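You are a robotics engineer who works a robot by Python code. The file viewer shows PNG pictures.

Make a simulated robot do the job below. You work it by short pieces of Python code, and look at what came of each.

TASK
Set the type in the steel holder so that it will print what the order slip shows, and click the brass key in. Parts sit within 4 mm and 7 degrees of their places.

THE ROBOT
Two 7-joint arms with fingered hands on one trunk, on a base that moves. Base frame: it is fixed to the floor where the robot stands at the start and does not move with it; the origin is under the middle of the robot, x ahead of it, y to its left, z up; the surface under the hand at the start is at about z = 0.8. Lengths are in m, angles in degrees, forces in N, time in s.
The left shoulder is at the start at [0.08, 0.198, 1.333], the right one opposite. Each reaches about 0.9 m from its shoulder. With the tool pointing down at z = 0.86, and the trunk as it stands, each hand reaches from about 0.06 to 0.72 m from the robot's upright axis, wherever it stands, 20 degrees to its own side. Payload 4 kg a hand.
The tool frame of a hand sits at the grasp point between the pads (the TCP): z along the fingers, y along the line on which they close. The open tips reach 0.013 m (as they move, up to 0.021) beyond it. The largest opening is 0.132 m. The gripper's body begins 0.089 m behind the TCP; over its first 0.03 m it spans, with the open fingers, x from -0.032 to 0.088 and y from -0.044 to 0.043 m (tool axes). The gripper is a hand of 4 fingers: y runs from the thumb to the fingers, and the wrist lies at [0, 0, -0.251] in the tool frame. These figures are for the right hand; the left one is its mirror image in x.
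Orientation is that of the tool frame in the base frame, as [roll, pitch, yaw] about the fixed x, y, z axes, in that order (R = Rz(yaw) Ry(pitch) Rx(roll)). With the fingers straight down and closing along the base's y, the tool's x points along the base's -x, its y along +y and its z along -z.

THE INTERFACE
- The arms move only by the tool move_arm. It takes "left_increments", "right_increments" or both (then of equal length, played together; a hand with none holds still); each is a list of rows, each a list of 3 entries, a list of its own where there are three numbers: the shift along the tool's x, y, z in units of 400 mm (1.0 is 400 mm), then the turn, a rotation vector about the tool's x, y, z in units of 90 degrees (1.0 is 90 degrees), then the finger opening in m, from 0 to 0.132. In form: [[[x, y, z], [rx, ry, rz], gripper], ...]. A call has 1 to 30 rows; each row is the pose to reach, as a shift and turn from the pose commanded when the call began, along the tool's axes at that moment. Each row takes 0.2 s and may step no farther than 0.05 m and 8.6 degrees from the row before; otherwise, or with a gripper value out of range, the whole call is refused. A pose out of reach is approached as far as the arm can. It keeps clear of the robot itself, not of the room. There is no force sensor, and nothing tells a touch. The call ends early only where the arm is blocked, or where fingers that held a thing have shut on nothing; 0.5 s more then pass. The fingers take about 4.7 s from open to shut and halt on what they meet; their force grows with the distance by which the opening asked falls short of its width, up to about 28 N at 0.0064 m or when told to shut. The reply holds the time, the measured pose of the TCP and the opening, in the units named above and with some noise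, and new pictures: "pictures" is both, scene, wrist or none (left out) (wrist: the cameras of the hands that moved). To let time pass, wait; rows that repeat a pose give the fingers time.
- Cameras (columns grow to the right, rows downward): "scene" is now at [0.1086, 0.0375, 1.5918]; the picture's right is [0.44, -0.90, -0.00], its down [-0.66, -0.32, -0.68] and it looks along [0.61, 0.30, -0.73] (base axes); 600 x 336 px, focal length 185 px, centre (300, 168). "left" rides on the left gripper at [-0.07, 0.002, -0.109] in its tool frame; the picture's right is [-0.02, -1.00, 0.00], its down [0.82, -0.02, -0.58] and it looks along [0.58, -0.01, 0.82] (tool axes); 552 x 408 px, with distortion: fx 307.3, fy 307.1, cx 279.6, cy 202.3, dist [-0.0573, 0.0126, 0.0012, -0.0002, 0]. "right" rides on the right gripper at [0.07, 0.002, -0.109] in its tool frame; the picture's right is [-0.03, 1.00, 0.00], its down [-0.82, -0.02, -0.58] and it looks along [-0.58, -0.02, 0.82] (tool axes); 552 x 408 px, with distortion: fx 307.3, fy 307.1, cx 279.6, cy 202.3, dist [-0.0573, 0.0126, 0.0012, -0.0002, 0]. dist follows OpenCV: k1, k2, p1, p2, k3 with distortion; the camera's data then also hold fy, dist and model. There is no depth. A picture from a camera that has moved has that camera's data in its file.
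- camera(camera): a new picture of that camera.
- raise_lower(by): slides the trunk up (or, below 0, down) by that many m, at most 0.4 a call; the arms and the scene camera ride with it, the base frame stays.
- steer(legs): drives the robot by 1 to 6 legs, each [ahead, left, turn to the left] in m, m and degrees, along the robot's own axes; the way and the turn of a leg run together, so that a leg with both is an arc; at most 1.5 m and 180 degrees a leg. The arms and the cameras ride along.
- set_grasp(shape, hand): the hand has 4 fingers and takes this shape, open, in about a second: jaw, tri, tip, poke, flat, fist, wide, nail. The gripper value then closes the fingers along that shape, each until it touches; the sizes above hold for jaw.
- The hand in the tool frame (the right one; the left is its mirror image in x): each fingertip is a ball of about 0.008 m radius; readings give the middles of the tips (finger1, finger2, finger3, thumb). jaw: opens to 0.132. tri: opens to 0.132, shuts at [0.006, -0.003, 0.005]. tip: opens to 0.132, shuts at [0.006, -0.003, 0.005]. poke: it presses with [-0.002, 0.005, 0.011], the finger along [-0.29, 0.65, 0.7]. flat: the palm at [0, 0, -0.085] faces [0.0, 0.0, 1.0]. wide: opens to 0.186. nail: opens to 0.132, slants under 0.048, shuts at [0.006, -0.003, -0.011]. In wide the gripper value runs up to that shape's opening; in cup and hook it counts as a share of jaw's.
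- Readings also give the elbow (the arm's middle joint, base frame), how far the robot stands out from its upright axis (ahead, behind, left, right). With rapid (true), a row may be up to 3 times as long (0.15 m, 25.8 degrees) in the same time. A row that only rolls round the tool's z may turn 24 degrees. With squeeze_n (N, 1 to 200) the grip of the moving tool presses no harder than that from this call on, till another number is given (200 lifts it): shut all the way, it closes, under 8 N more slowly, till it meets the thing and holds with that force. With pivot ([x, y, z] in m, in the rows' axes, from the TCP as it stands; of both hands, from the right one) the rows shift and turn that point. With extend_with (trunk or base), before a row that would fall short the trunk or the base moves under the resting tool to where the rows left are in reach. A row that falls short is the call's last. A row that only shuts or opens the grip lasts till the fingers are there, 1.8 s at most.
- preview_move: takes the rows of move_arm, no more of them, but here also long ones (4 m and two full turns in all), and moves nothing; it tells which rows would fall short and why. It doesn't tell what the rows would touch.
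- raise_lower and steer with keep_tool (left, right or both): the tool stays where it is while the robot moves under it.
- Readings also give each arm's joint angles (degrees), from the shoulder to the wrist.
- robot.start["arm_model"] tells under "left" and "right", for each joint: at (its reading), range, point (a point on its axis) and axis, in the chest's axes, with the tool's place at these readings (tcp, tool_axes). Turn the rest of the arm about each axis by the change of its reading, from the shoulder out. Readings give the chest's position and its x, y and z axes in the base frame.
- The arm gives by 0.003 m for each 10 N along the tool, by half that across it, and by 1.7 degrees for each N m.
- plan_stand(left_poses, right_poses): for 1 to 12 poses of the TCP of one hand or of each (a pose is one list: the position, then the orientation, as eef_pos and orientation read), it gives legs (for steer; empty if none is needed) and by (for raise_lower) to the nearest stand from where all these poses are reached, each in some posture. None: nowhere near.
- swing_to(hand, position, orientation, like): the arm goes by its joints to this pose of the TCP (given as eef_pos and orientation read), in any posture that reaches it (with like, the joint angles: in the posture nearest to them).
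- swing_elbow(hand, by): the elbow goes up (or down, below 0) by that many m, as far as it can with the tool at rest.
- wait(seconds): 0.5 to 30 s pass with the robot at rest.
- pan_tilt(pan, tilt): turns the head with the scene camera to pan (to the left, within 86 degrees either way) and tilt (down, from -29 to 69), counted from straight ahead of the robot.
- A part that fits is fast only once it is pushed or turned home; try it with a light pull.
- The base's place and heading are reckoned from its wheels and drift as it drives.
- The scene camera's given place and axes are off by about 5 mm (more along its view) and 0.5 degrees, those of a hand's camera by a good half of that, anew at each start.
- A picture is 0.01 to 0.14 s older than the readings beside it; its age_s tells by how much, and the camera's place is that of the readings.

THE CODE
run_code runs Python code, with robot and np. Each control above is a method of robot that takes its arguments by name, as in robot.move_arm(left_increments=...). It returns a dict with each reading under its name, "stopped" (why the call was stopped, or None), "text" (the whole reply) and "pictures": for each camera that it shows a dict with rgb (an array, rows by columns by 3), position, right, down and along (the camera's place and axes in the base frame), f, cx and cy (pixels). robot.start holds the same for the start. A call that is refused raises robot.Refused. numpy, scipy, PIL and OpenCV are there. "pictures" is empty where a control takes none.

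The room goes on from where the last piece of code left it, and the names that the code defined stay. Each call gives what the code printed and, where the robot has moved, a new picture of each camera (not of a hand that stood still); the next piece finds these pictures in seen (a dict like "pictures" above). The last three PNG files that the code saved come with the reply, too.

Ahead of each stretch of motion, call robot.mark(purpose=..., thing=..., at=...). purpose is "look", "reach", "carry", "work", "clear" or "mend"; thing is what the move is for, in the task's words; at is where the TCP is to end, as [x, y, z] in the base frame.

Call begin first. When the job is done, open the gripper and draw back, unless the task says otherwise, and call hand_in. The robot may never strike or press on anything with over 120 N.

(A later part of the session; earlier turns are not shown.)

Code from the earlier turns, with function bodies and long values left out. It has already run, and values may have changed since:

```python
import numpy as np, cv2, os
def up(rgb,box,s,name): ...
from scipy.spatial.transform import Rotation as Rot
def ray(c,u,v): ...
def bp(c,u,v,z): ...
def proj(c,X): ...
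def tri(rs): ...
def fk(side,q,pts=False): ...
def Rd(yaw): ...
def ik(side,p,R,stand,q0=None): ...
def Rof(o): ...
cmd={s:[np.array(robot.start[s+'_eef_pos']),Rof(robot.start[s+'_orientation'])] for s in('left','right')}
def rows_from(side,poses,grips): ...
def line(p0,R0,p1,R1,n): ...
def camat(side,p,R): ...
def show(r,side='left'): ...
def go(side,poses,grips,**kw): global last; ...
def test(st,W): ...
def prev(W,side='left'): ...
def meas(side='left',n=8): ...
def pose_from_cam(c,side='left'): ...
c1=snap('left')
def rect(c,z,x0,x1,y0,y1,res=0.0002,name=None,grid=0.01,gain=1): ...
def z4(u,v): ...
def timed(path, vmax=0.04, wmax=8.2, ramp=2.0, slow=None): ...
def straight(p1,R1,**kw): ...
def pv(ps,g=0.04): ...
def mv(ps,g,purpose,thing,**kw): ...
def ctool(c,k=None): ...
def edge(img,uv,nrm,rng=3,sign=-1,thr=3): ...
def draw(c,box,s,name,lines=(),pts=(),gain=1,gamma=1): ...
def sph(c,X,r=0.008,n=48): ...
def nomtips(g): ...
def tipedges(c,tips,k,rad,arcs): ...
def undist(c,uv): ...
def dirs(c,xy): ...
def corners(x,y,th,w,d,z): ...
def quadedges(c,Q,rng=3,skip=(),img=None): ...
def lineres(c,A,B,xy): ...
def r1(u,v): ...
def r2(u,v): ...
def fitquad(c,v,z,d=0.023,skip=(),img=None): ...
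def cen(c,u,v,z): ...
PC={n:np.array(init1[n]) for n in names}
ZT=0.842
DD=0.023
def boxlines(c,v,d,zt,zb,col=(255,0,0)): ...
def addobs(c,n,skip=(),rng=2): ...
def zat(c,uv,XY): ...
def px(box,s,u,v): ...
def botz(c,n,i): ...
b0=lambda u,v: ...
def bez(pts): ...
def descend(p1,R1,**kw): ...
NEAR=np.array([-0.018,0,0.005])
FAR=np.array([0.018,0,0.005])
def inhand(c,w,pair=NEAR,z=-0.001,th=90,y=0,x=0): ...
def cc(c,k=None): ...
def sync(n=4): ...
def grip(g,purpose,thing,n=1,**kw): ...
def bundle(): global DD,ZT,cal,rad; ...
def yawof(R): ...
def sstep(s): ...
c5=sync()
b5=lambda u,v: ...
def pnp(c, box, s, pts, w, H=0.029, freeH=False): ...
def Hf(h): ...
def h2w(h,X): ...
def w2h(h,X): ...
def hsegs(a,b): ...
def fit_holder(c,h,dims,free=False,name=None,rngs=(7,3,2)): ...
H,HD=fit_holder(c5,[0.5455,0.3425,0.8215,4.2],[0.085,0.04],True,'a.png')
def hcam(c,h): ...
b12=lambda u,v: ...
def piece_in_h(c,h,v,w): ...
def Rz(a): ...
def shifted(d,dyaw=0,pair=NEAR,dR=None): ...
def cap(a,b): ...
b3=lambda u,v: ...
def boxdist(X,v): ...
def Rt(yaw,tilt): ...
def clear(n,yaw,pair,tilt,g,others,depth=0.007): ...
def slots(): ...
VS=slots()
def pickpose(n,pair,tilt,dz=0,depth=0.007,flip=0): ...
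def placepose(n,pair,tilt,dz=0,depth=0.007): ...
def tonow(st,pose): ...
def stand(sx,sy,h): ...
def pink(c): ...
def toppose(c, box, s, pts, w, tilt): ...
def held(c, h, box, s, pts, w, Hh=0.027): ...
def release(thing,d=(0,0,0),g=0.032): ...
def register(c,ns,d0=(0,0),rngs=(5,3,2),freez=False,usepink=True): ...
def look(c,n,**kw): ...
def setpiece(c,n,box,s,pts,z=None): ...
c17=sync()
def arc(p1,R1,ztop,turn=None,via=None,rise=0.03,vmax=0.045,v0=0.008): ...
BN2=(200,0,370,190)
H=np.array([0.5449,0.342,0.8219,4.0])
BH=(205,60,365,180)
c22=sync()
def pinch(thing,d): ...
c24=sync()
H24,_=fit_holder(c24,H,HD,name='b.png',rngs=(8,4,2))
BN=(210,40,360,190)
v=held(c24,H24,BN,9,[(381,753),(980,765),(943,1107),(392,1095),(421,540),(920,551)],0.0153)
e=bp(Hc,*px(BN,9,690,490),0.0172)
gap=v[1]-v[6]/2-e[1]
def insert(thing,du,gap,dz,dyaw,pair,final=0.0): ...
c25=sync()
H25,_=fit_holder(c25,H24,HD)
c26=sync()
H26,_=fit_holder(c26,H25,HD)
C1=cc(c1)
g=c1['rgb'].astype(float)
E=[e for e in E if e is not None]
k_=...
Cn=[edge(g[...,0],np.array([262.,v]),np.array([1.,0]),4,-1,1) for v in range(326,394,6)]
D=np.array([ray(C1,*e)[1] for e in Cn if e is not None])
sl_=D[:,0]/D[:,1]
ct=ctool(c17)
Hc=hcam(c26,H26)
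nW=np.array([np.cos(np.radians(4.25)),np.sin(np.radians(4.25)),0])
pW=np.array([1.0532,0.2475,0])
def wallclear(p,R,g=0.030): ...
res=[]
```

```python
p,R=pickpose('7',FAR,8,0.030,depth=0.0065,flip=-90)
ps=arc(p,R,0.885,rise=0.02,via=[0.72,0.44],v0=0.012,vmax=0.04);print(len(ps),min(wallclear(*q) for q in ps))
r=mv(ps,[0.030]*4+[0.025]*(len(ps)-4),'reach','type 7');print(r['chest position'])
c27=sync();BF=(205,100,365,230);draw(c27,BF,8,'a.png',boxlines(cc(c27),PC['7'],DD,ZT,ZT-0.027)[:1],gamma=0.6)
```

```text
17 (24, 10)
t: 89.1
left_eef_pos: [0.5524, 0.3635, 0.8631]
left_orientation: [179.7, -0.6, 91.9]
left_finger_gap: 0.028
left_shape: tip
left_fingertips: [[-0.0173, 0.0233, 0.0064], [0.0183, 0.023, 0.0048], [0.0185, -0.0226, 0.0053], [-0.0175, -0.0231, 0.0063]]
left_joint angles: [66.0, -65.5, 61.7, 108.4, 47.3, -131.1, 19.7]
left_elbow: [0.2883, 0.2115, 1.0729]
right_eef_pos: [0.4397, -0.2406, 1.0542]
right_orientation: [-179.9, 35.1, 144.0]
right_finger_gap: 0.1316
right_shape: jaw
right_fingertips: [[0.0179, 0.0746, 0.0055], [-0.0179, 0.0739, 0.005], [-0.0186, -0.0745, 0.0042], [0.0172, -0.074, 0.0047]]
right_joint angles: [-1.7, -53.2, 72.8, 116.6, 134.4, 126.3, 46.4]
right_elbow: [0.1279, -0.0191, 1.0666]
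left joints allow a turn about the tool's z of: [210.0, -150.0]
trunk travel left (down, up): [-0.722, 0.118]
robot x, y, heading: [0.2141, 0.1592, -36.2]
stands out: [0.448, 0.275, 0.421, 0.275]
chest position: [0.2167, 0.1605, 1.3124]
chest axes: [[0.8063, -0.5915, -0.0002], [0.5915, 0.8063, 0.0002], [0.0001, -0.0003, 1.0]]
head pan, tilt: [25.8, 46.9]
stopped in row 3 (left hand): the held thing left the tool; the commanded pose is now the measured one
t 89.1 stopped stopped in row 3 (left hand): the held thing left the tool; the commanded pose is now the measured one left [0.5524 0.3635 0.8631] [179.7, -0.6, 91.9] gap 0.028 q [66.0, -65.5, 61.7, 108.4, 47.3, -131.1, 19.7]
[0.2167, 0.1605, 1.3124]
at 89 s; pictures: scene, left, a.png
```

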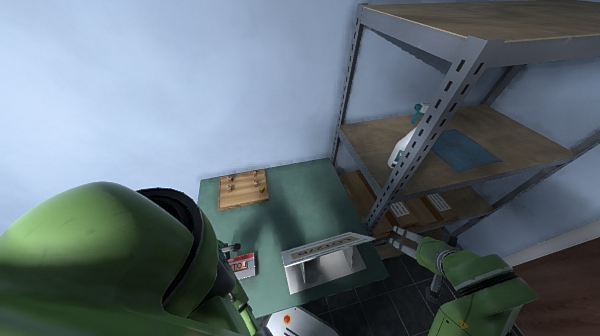

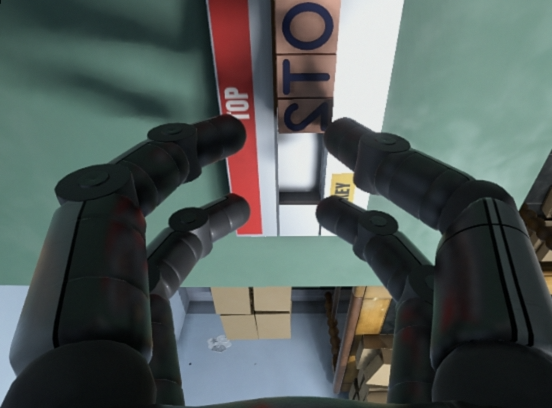

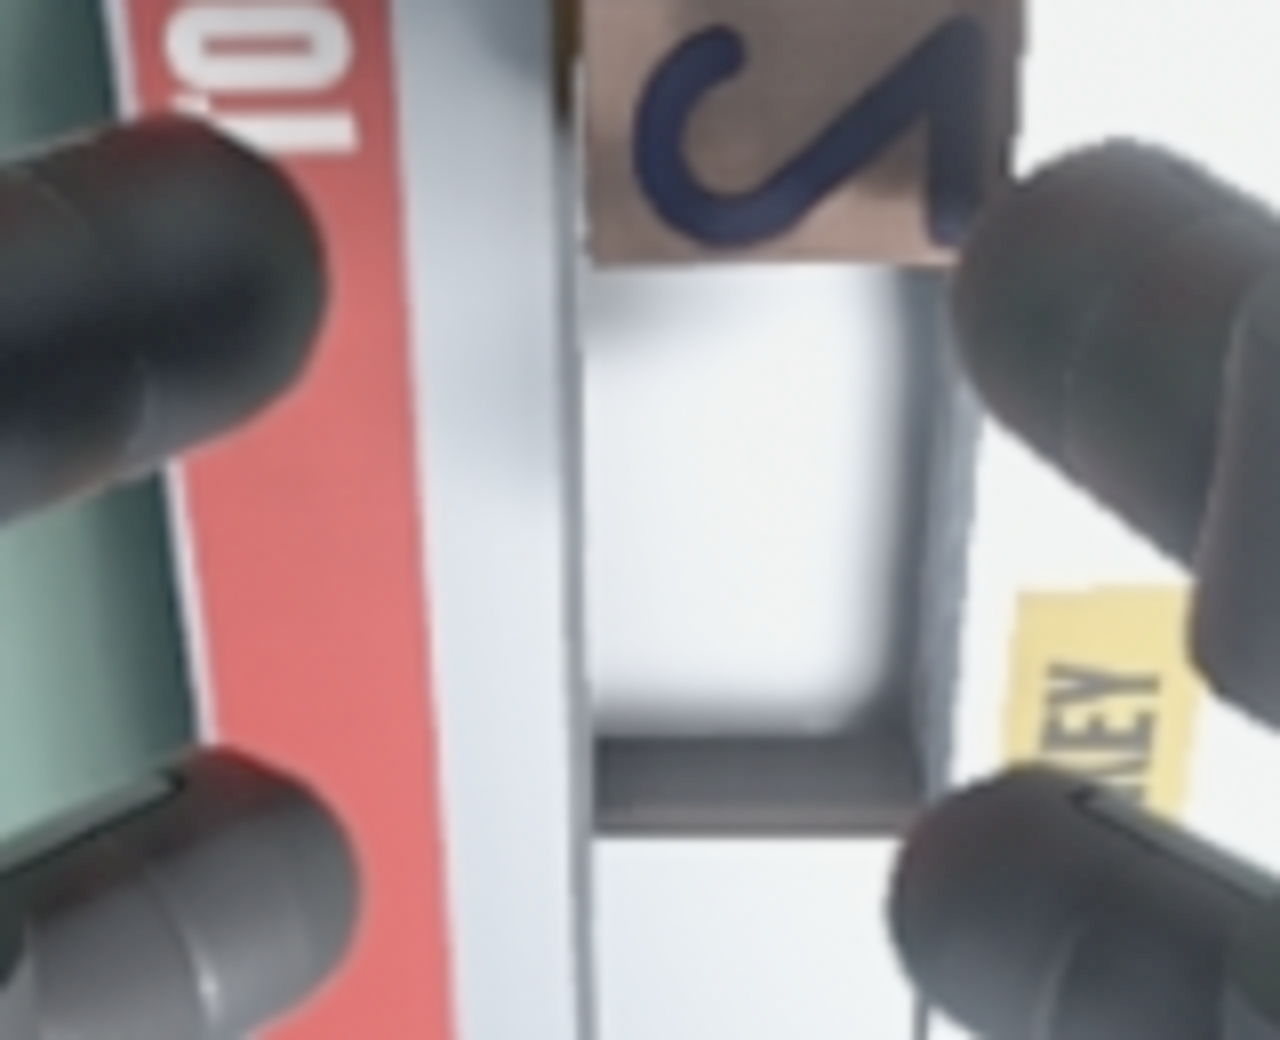

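```python
p,R=pickpose('7',FAR,8,0.030,depth=0.0065,flip=-90)
ps=arc(p,R,0.885,rise=0.0,via=[0.72,0.44],v0=0.012,vmax=0.04);print(len(ps),min(wallclear(*q) for q in ps))
r=mv(ps,0.025,'reach','type 7');print(r['chest position'])
c27=sync();BF=(205,100,365,230);draw(c27,BF,8,'a.png',boxlines(cc(c27),PC['7'],DD,ZT,ZT-0.027)[:1],gamma=0.6)
```

```text
16 (24, 10)
t 93.4 stopped None left [0.9871 0.242  0.8633] [-179.9, -7.9, 22.4] gap 0.0242 q [31.7, 30.7, 29.4, 36.2, 31.0, -108.3, -28.6]
[0.2196, 0.1592, 1.3124]
at 93 s; pictures: scene, left, a.png
```

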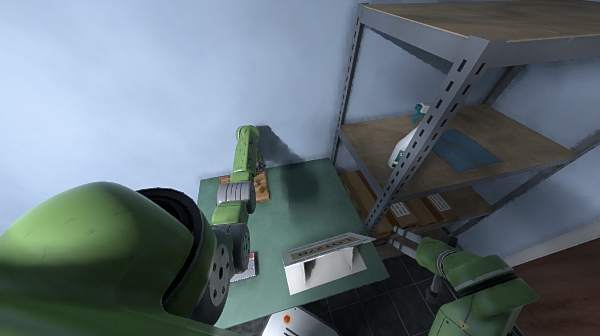

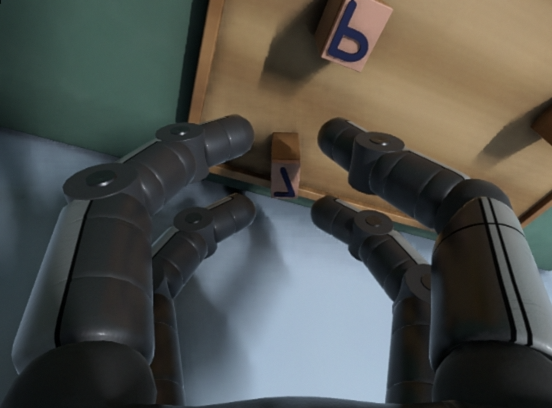

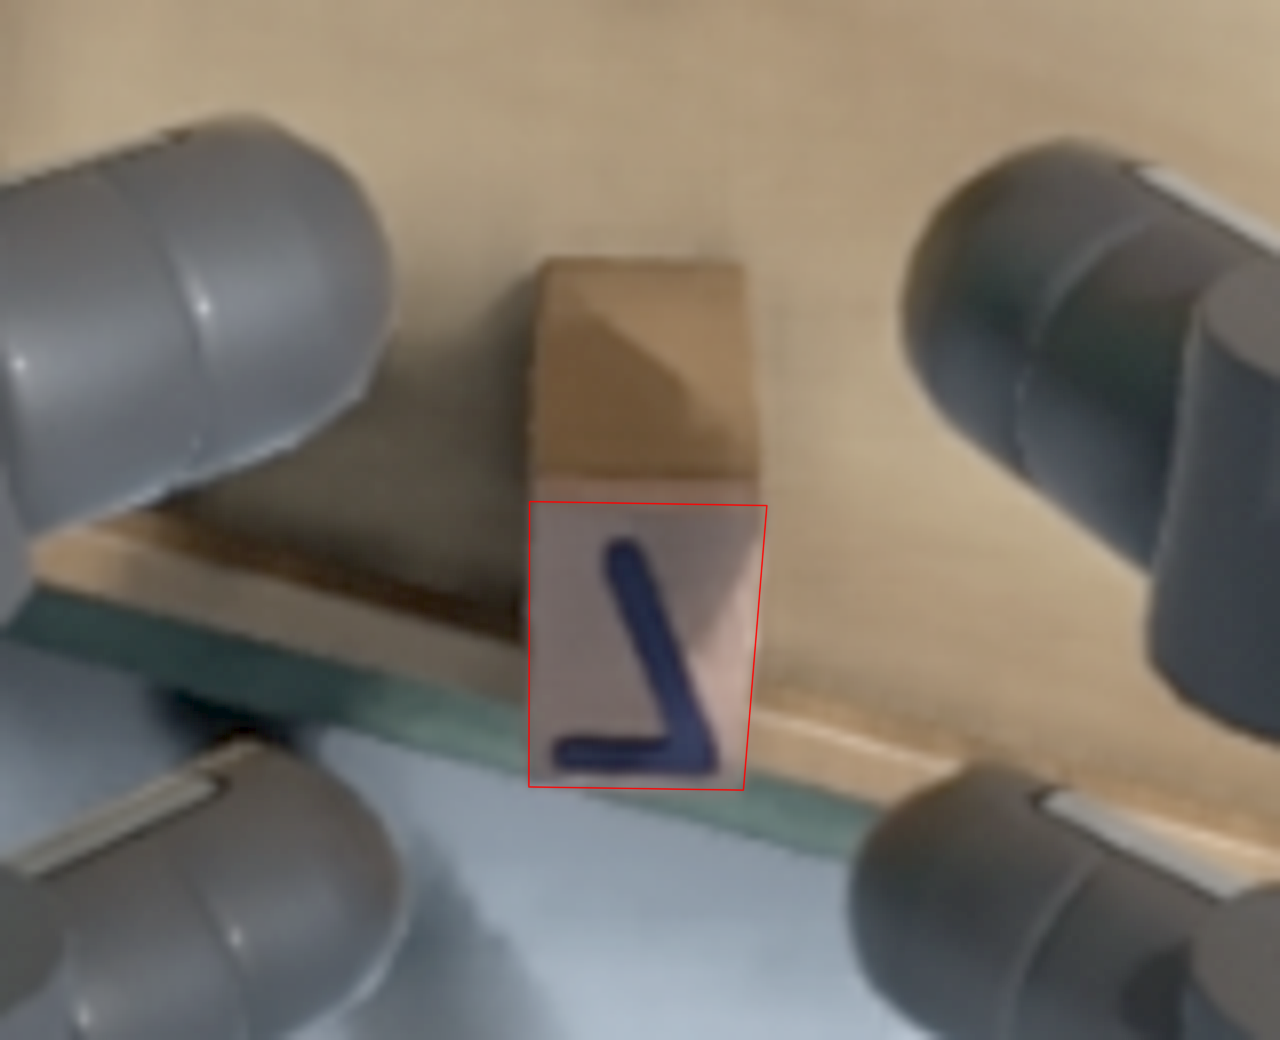

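```python
p,R=pickpose('7',FAR,8,0,depth=0.007,flip=-90)
r=mv(descend(p,R,vmax=0.013),0.022,'reach','type 7')
c28=sync();BF=(205,120,365,260);draw(c28,BF,8,'a.png',boxlines(cc(c28),PC['7'],DD,ZT,ZT-0.027)[:1],gamma=0.6)
```

```text
t 94.7 stopped None left [0.9877 0.2443 0.8323] [-179.9, -7.9, 22.4] gap 0.0218 q [31.9, 32.6, 24.5, 34.5, 28.0, -101.8, -31.5]
at 95 s; pictures: scene, left, a.png
```

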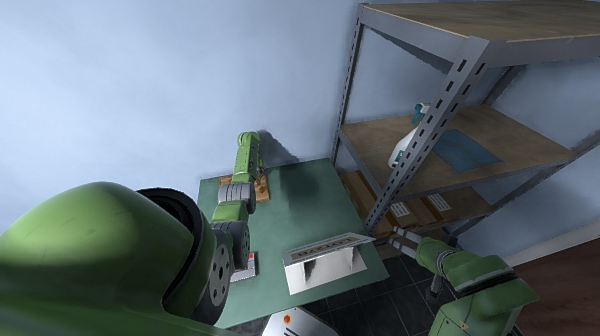

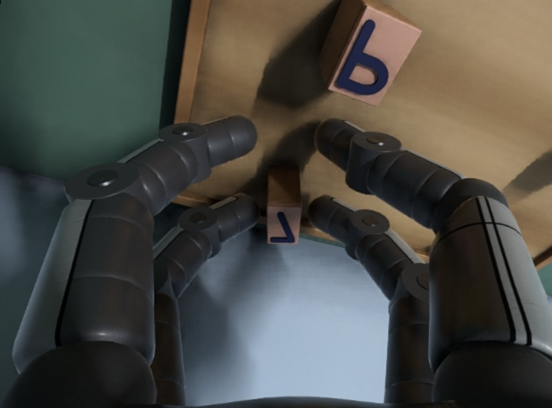

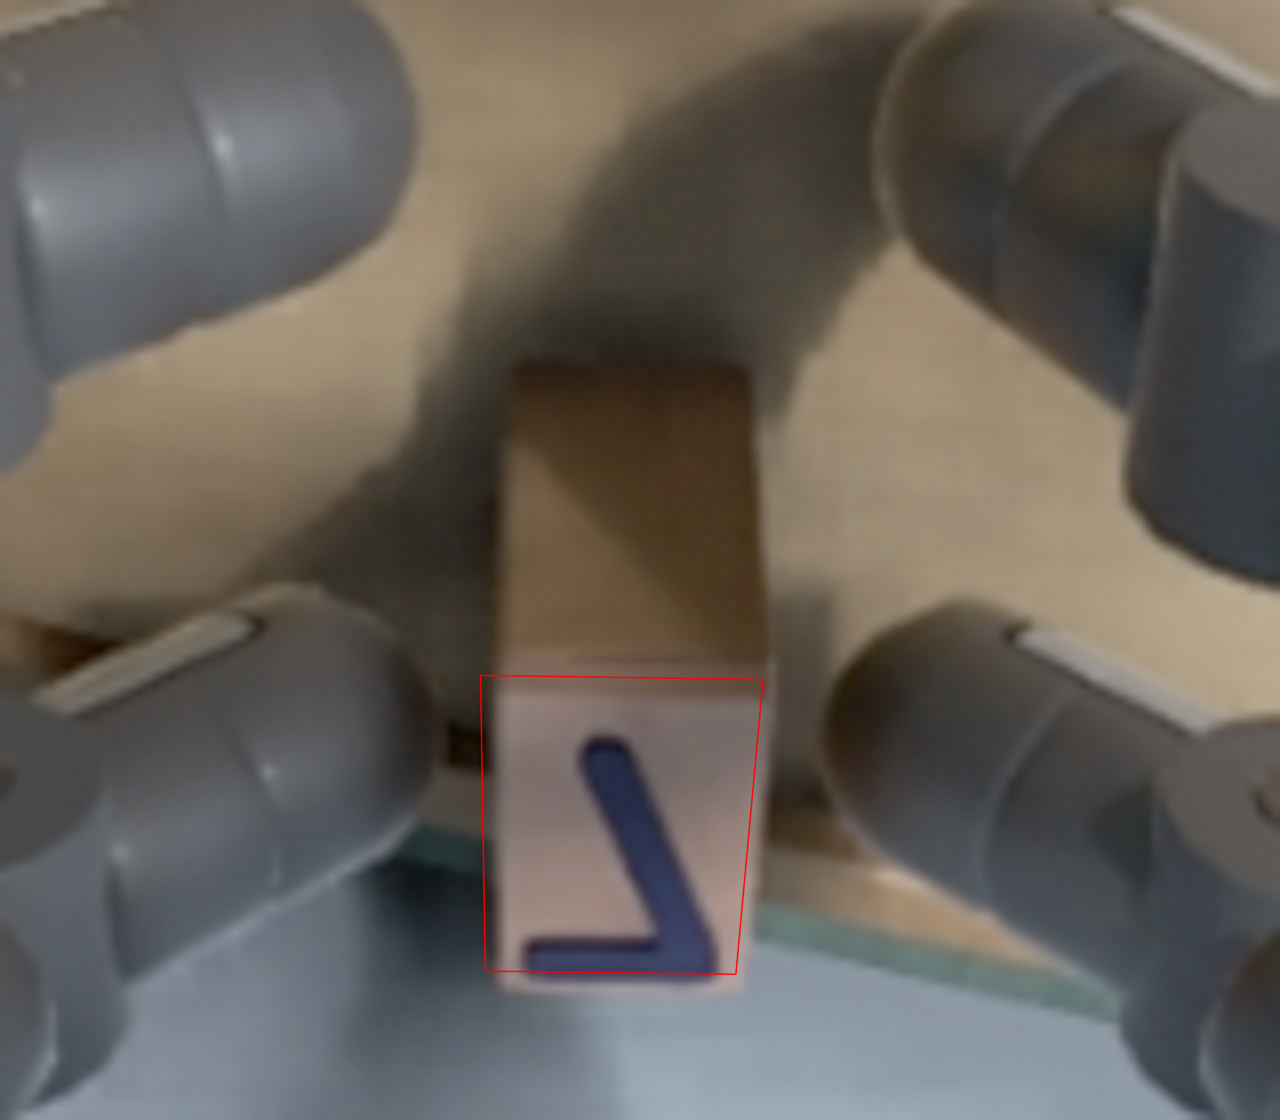

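```python
r=pinch('type 7',[0,0,0]);tp=np.array(r['left_fingertips']);assert 0.022<tp[1,1]-tp[2,1]<0.030
p0,R0=cmd['left'];z7=p0[2]
PC['7']=np.array([0.888,0.30,4.0,0.014])
p1,R1=pickpose('7',FAR,8,0,depth=0.007,flip=-90);p1[2]=z7
def hop(p1,R1,h,extra=0.012,v0=0.008):
    p0,R0=cmd['left'];rv=Rot.from_matrix(R0.T@R1).as_rotvec();u=np.array([0,0,1.])
    b=bez([p0+u*h,p0+u*(h+extra),p1+u*(h+extra),p1+u*h])
    def path(s):
        if s<0.2: return p0+u*h*s/0.2,R0
        if s>0.8: return p1+u*h*(1-s)/0.2,R1
        t=(s-0.2)/0.6;return b(t),R0@Rot.from_rotvec(rv*sstep(t)).as_matrix()
    return timed(path,slow=lambda p:min(0.03,v0+0.3*np.linalg.norm(p-p0),v0+0.3*np.linalg.norm(p-p1)),ramp=1.5)
ps=hop(p1,R1,0.028,0.016);print(len(ps))
r=mv(ps,0.0,'carry','type 7')
c29=sync();draw(c29,BF,8,'a.png',boxlines(cc(c29),PC['7'],DD,ZT,ZT-0.027)[:1],gamma=0.6)
```

```text
t 96.1 stopped None left [0.9877 0.2443 0.8326] [-179.9, -7.9, 22.4] gap 0.0018 q [31.9, 32.5, 24.6, 34.5, 28.0, -101.8, -31.5]
[[-0.0176, 0.0073, 0.0047], [0.0175, 0.0139, 0.0045], [0.0171, -0.0129, 0.0052], [-0.0182, -0.0057, 0.0049]]
13
t 99.1 stopped None left [0.8704 0.2973 0.8325] [179.9, -8.2, 4.4] gap 0.0024 q [39.1, -3.5, 46.2, 60.7, 39.0, -116.9, -49.4]
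at 99 s; pictures: scene, left, a.png
```

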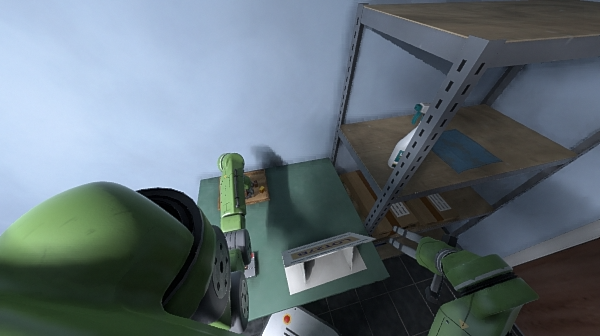

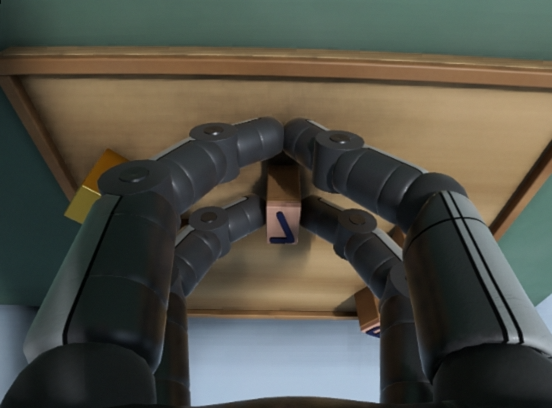

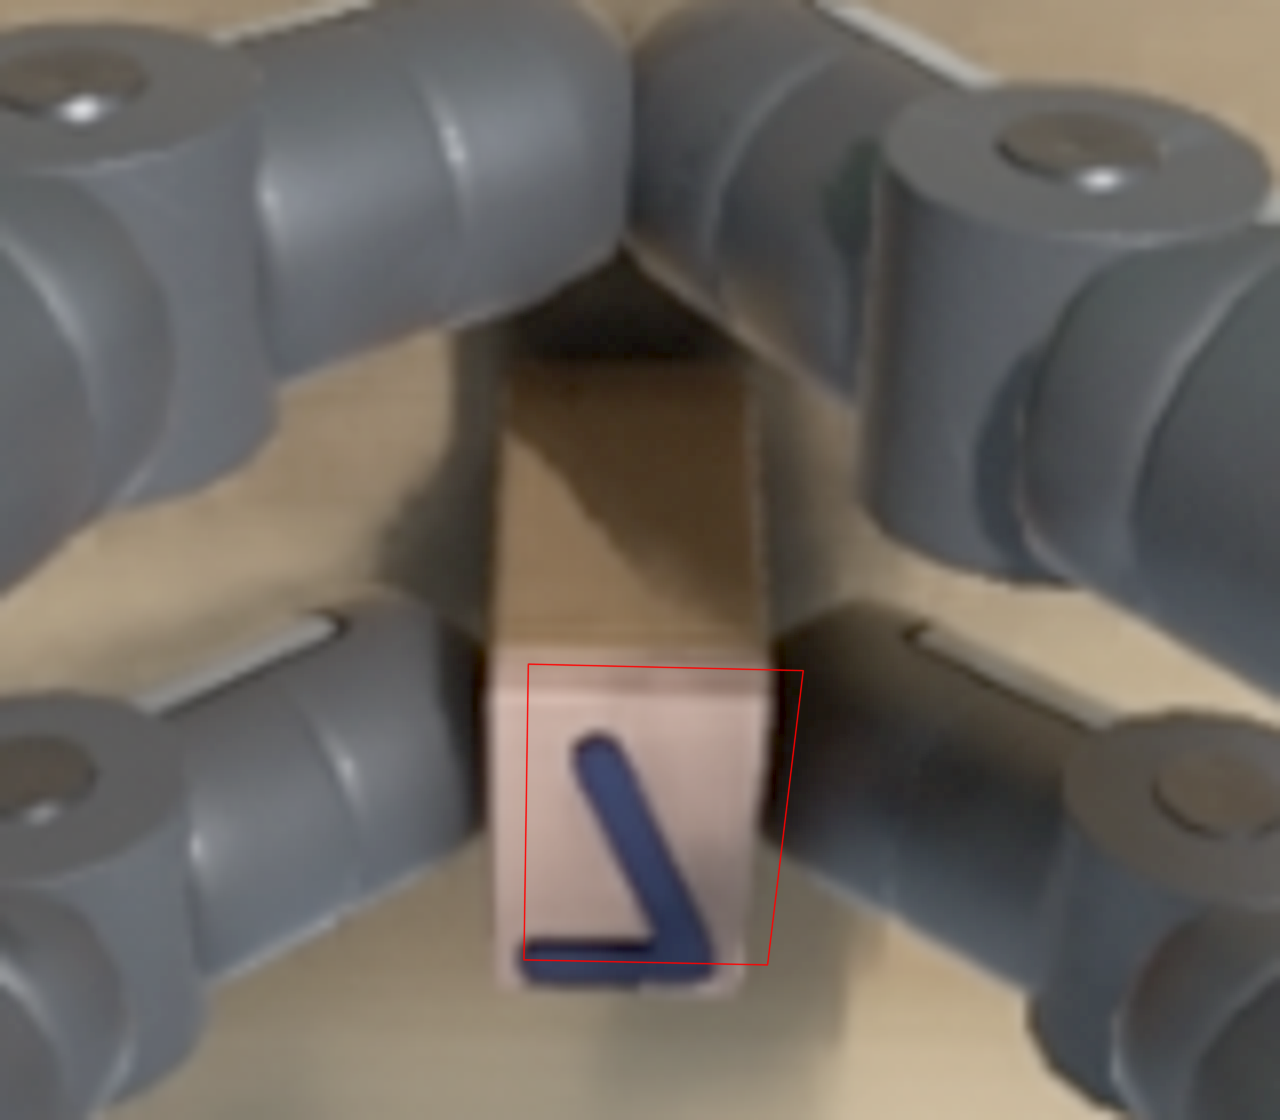

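```python
r=release('type 7',g=0.030)
c30=sync()
PC['7']=np.array([0.8888,0.2985,4.2,0.014])
p,R=pickpose('7',NEAR,0,0.024,depth=0.0065)
ps=arc(p,R,0.864,rise=0.022,v0=0.012);print(len(ps))
r=mv(ps,0.037,'reach','type 7')
c31=sync();draw(c31,BH,8,'a.png',boxlines(cc(c31),PC['7'],DD,ZT,ZT-0.027)[:1],gamma=0.7)
```

```text
t 100.1 stopped None left [0.8703 0.2973 0.8326] [-180.0, -8.2, 4.4] gap 0.0296 q [39.1, -3.6, 46.3, 60.7, 39.0, -116.9, -49.4]
14
t 103.3 stopped None left [0.887  0.3168 0.8602] [-179.9, 0.3, 94.0] gap 0.0368 q [41.5, 5.2, 58.7, 34.5, 42.3, -121.8, 40.7]
at 103 s; pictures: scene, left, a.png
```

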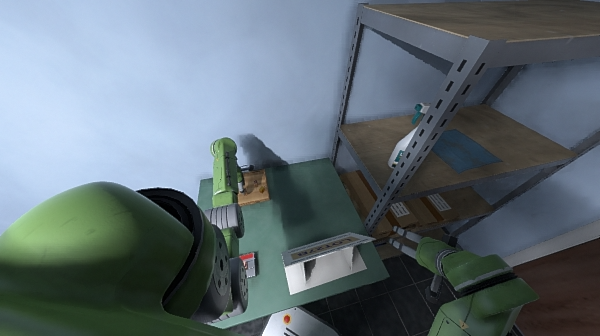

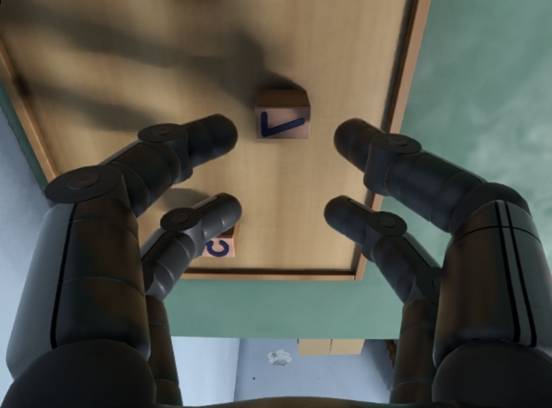

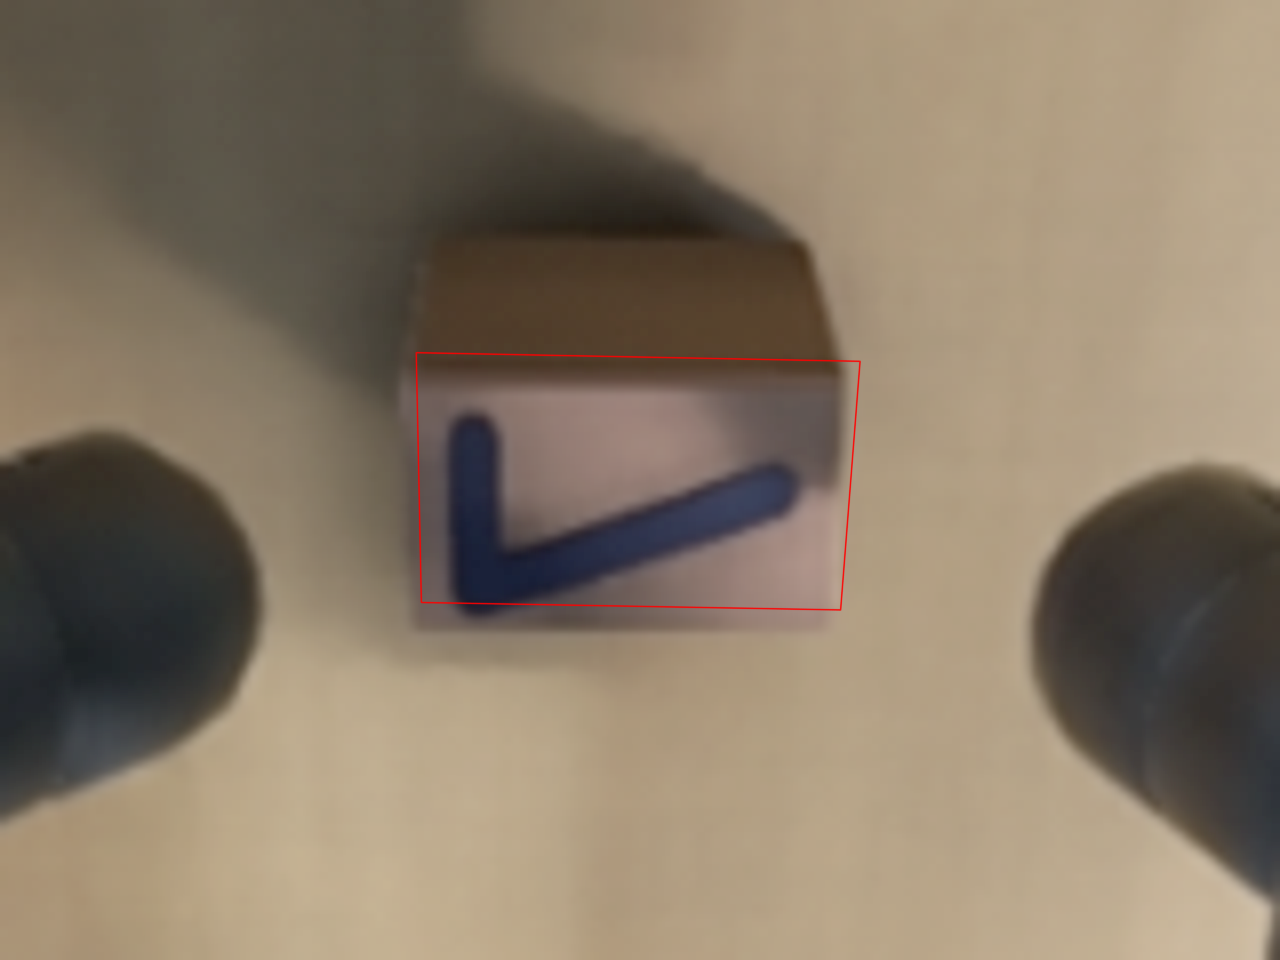

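```python
setpiece(c31,'7',BH,8,[(400,385),(843,389),(826,630),(411,629)])
p,R=pickpose('7',NEAR,0,0,depth=0.0062)
r=mv(descend(p,R,vmax=0.013),0.031,'reach','type 7')
c32=sync();BN=(210,70,360,200);draw(c32,BN,9,'a.png',gamma=0.7)
```

```text
7 [0.8894 0.3001 4.9411 0.0138] change [ 0.0006  0.0016  0.7411 -0.0002] depth 0.023378782658564096
t 104.4 stopped None left [0.889  0.3177 0.8346] [-179.8, -0.2, 95.0] gap 0.0298 q [41.5, 6.4, 54.6, 34.2, 39.2, -117.3, 39.1]
at 104 s; pictures: scene, left, a.png
```

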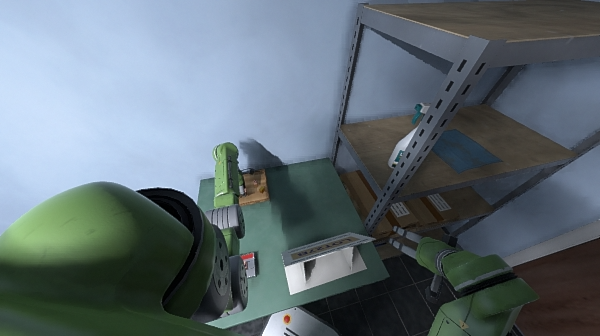

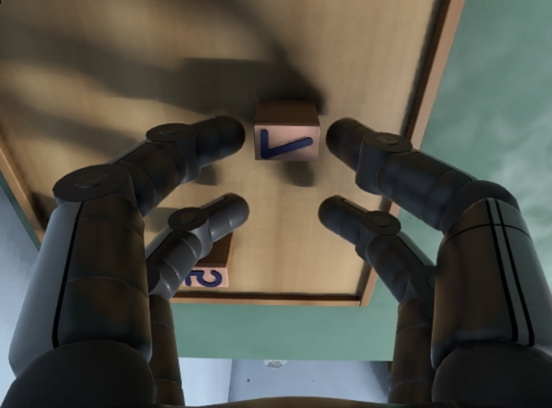

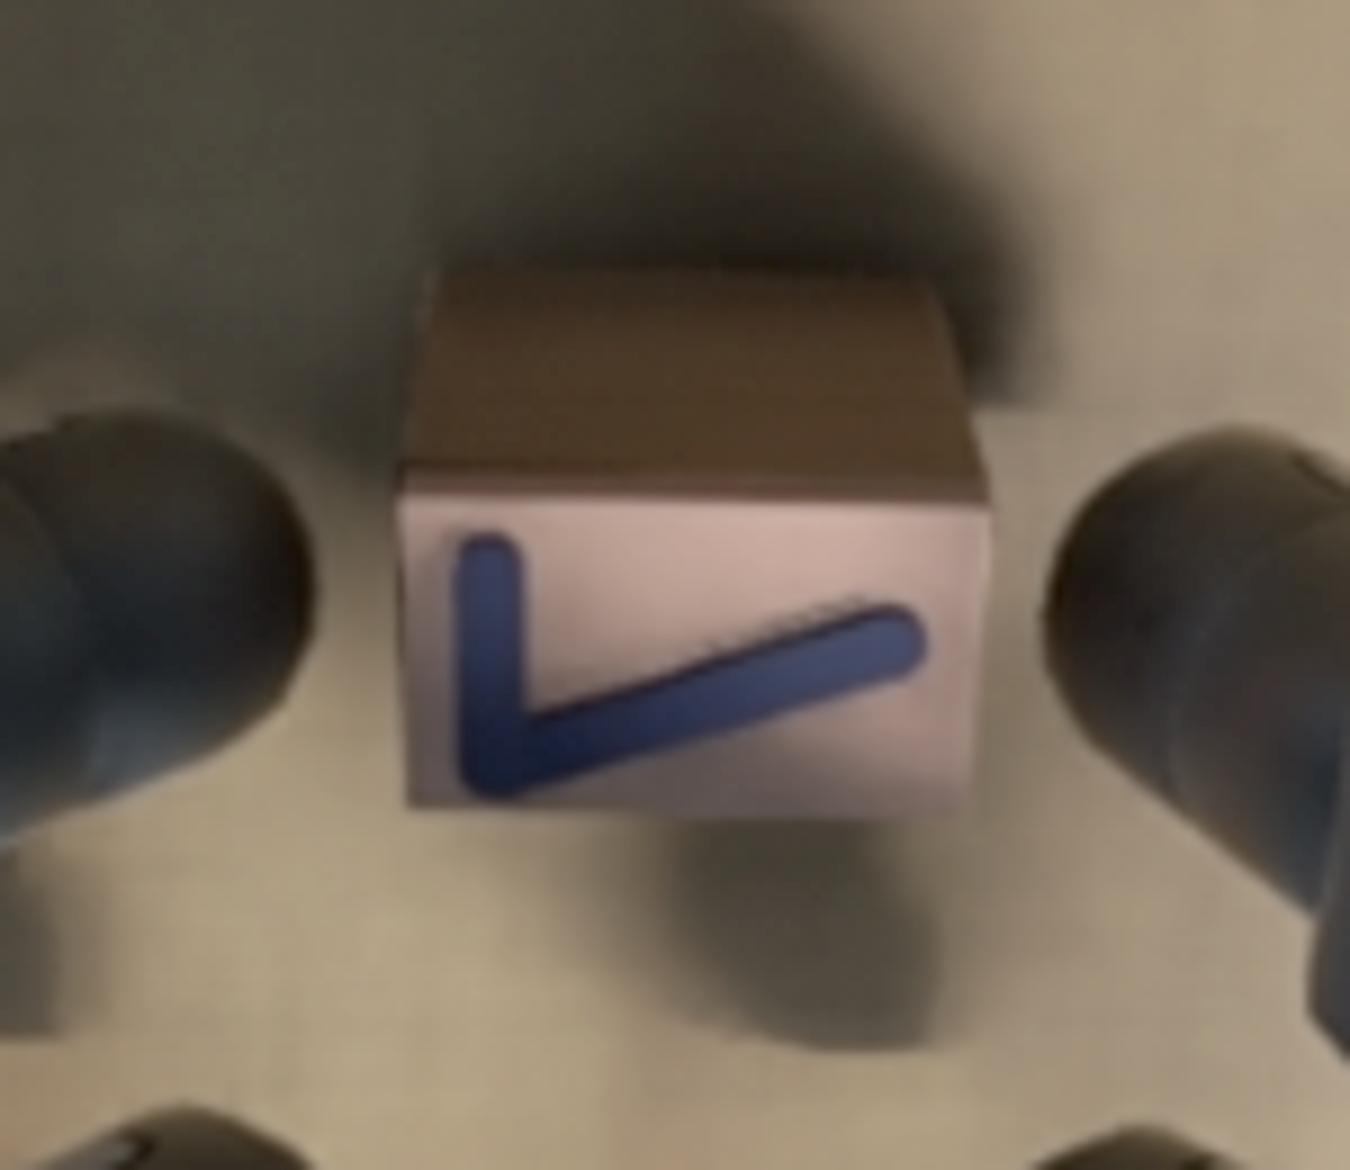

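```python
t7=toppose(c32,BN,9,[(397,493),(992,506),(964,818),(406,806)],0.0138,0)
r=pinch('type 7',[0,0,0]);tp=np.array(r['left_fingertips']);assert 0.032<tp[0,1]-tp[3,1]<0.038
VS['7']=0.0081+0.0005+0.0069
p,R=placepose('7',NEAR,0,0.018,depth=0.0065);p=p+Rz(H[3])@[0,0.005,0]
ps=arc(p,R,0.88,rise=0.016,via=[0.72,0.42],vmax=0.04);print(len(ps))
r=mv(ps,0.0,'carry','type 7');print(r['chest position'])
c33=sync();H33,_=fit_holder(c33,H,HD,name='b.png',rngs=(8,4,2));BN=(210,40,360,190);draw(c33,BN,9,'a.png',gamma=0.6)
print(w2h(H33,c33['tcp'][0]+c33['tcp'][1]@NEAR))
```

```text
top centre [-0.0188  0.0001 -0.002 ] from pinch (along, across, down) [-0.0008  0.0001 -0.007 ] yaw -0.1 w 0.0137 rms 0.1
t 106.2 stopped None left [0.8892 0.3179 0.8345] [-179.9, -0.2, 95.0] gap 0.0124 q [41.5, 6.4, 54.6, 34.3, 39.1, -117.2, 39.0]
[[-0.0183, 0.0179, 0.0048], [0.0181, 0.0046, 0.0042], [0.0176, -0.0068, 0.005], [-0.018, -0.0173, 0.0056]]
15
t 110.1 stopped None left [0.5417 0.3809 0.8534] [179.8, -0.2, 94.0] gap 0.0124 q [73.4, -67.2, 64.0, 105.0, 45.0, -126.8, 11.7]
[0.2174, 0.1611, 1.3128]
holder [ 0.5385  0.4412  0.8223  4.1383 -0.0388 -0.    ] [0.0853 0.0403] [14  0 14] 0.14
[-0.0012 -0.0784  0.026 ]
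at 110 s; pictures: scene, left, b.png, a.png
```

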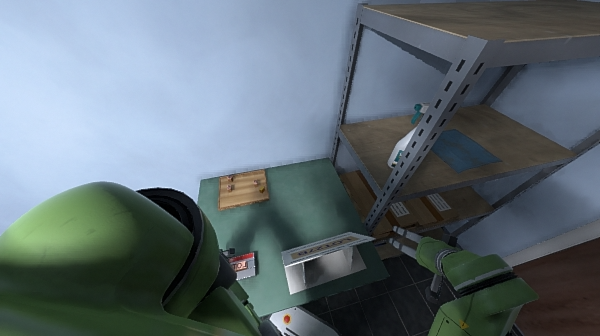

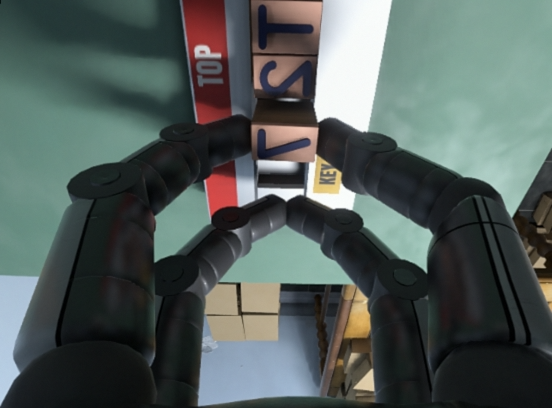

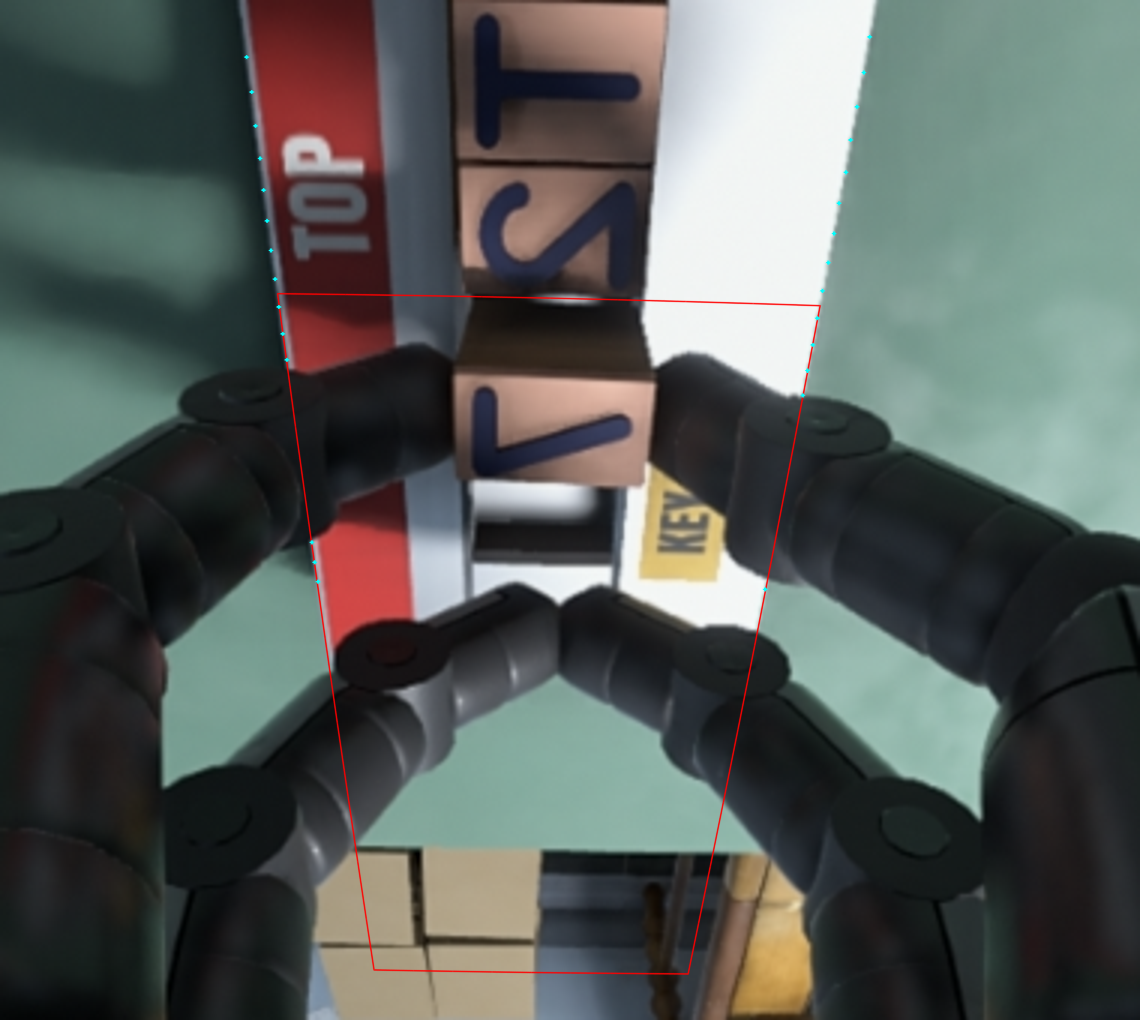

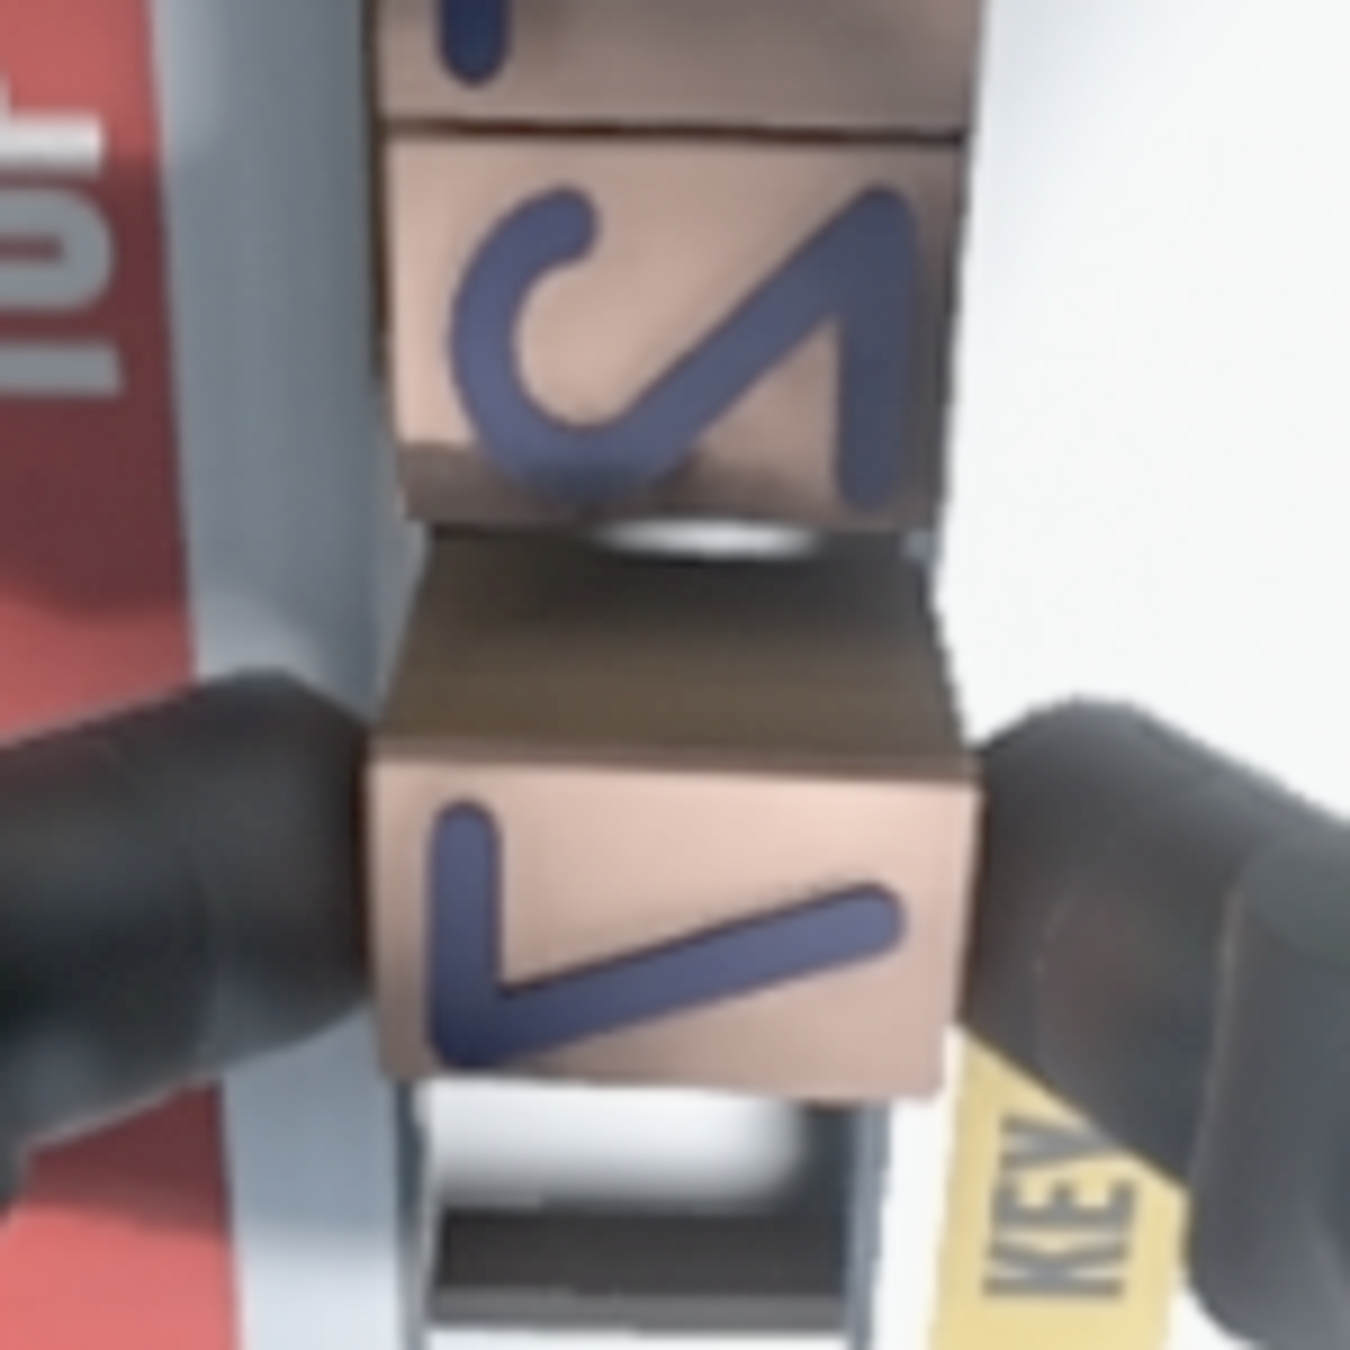

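```python
def fixv(c,h,uv,v=0.0605,z=0):
    e=bp(hcam(c,h),*uv,z);h=h.copy();h[:3]=h2w(h,[0,e[1]-v,0]);return h
H33=fixv(c33,H33,px(BN,9,640,1326));print(H33)
v=held(c33,H33,BN,9,[(369,759),(980,786),(940,1102),(380,1078),(424,542),(921,561)],0.0138)
e=bp(hcam(c33,H33),*px(BN,9,690,522),0.0172);print(e)
gap=v[1]-v[6]/2-e[1];print('gap',gap);assert 0.003<gap<0.008 and abs(v[0])<0.002 and 0.031<v[2]<0.037
r=insert('type 7',-v[0],gap,0.0160-min(v[2],0.034),-np.degrees(v[5]),NEAR,final=-0.0004)
c34=sync();draw(c34,(200,0,370,230),6,'a.png',gamma=0.6)
```

```text
[ 0.5457  0.3419  0.8223  4.1383 -0.0388 -0.    ]
top [-0.0002  0.0199  0.0346] rot [-0.6  0.5 -1. ] w 0.0139 rms 0.19 
 top near [-0.0003  0.013   0.0346] top far [-0.0001  0.0269  0.0345] bottom near [-0.0005  0.0127  0.0076]
[-0.001   0.0085  0.0172]
gap 0.004492042193989854
t 111.8 stopped None left [0.5422 0.3771 0.8388] [179.6, -0.1, 94.9] gap 0.013 q [72.1, -66.1, 61.5, 104.2, 42.8, -123.2, 11.8]
at 112 s; pictures: scene, left, a.png
```

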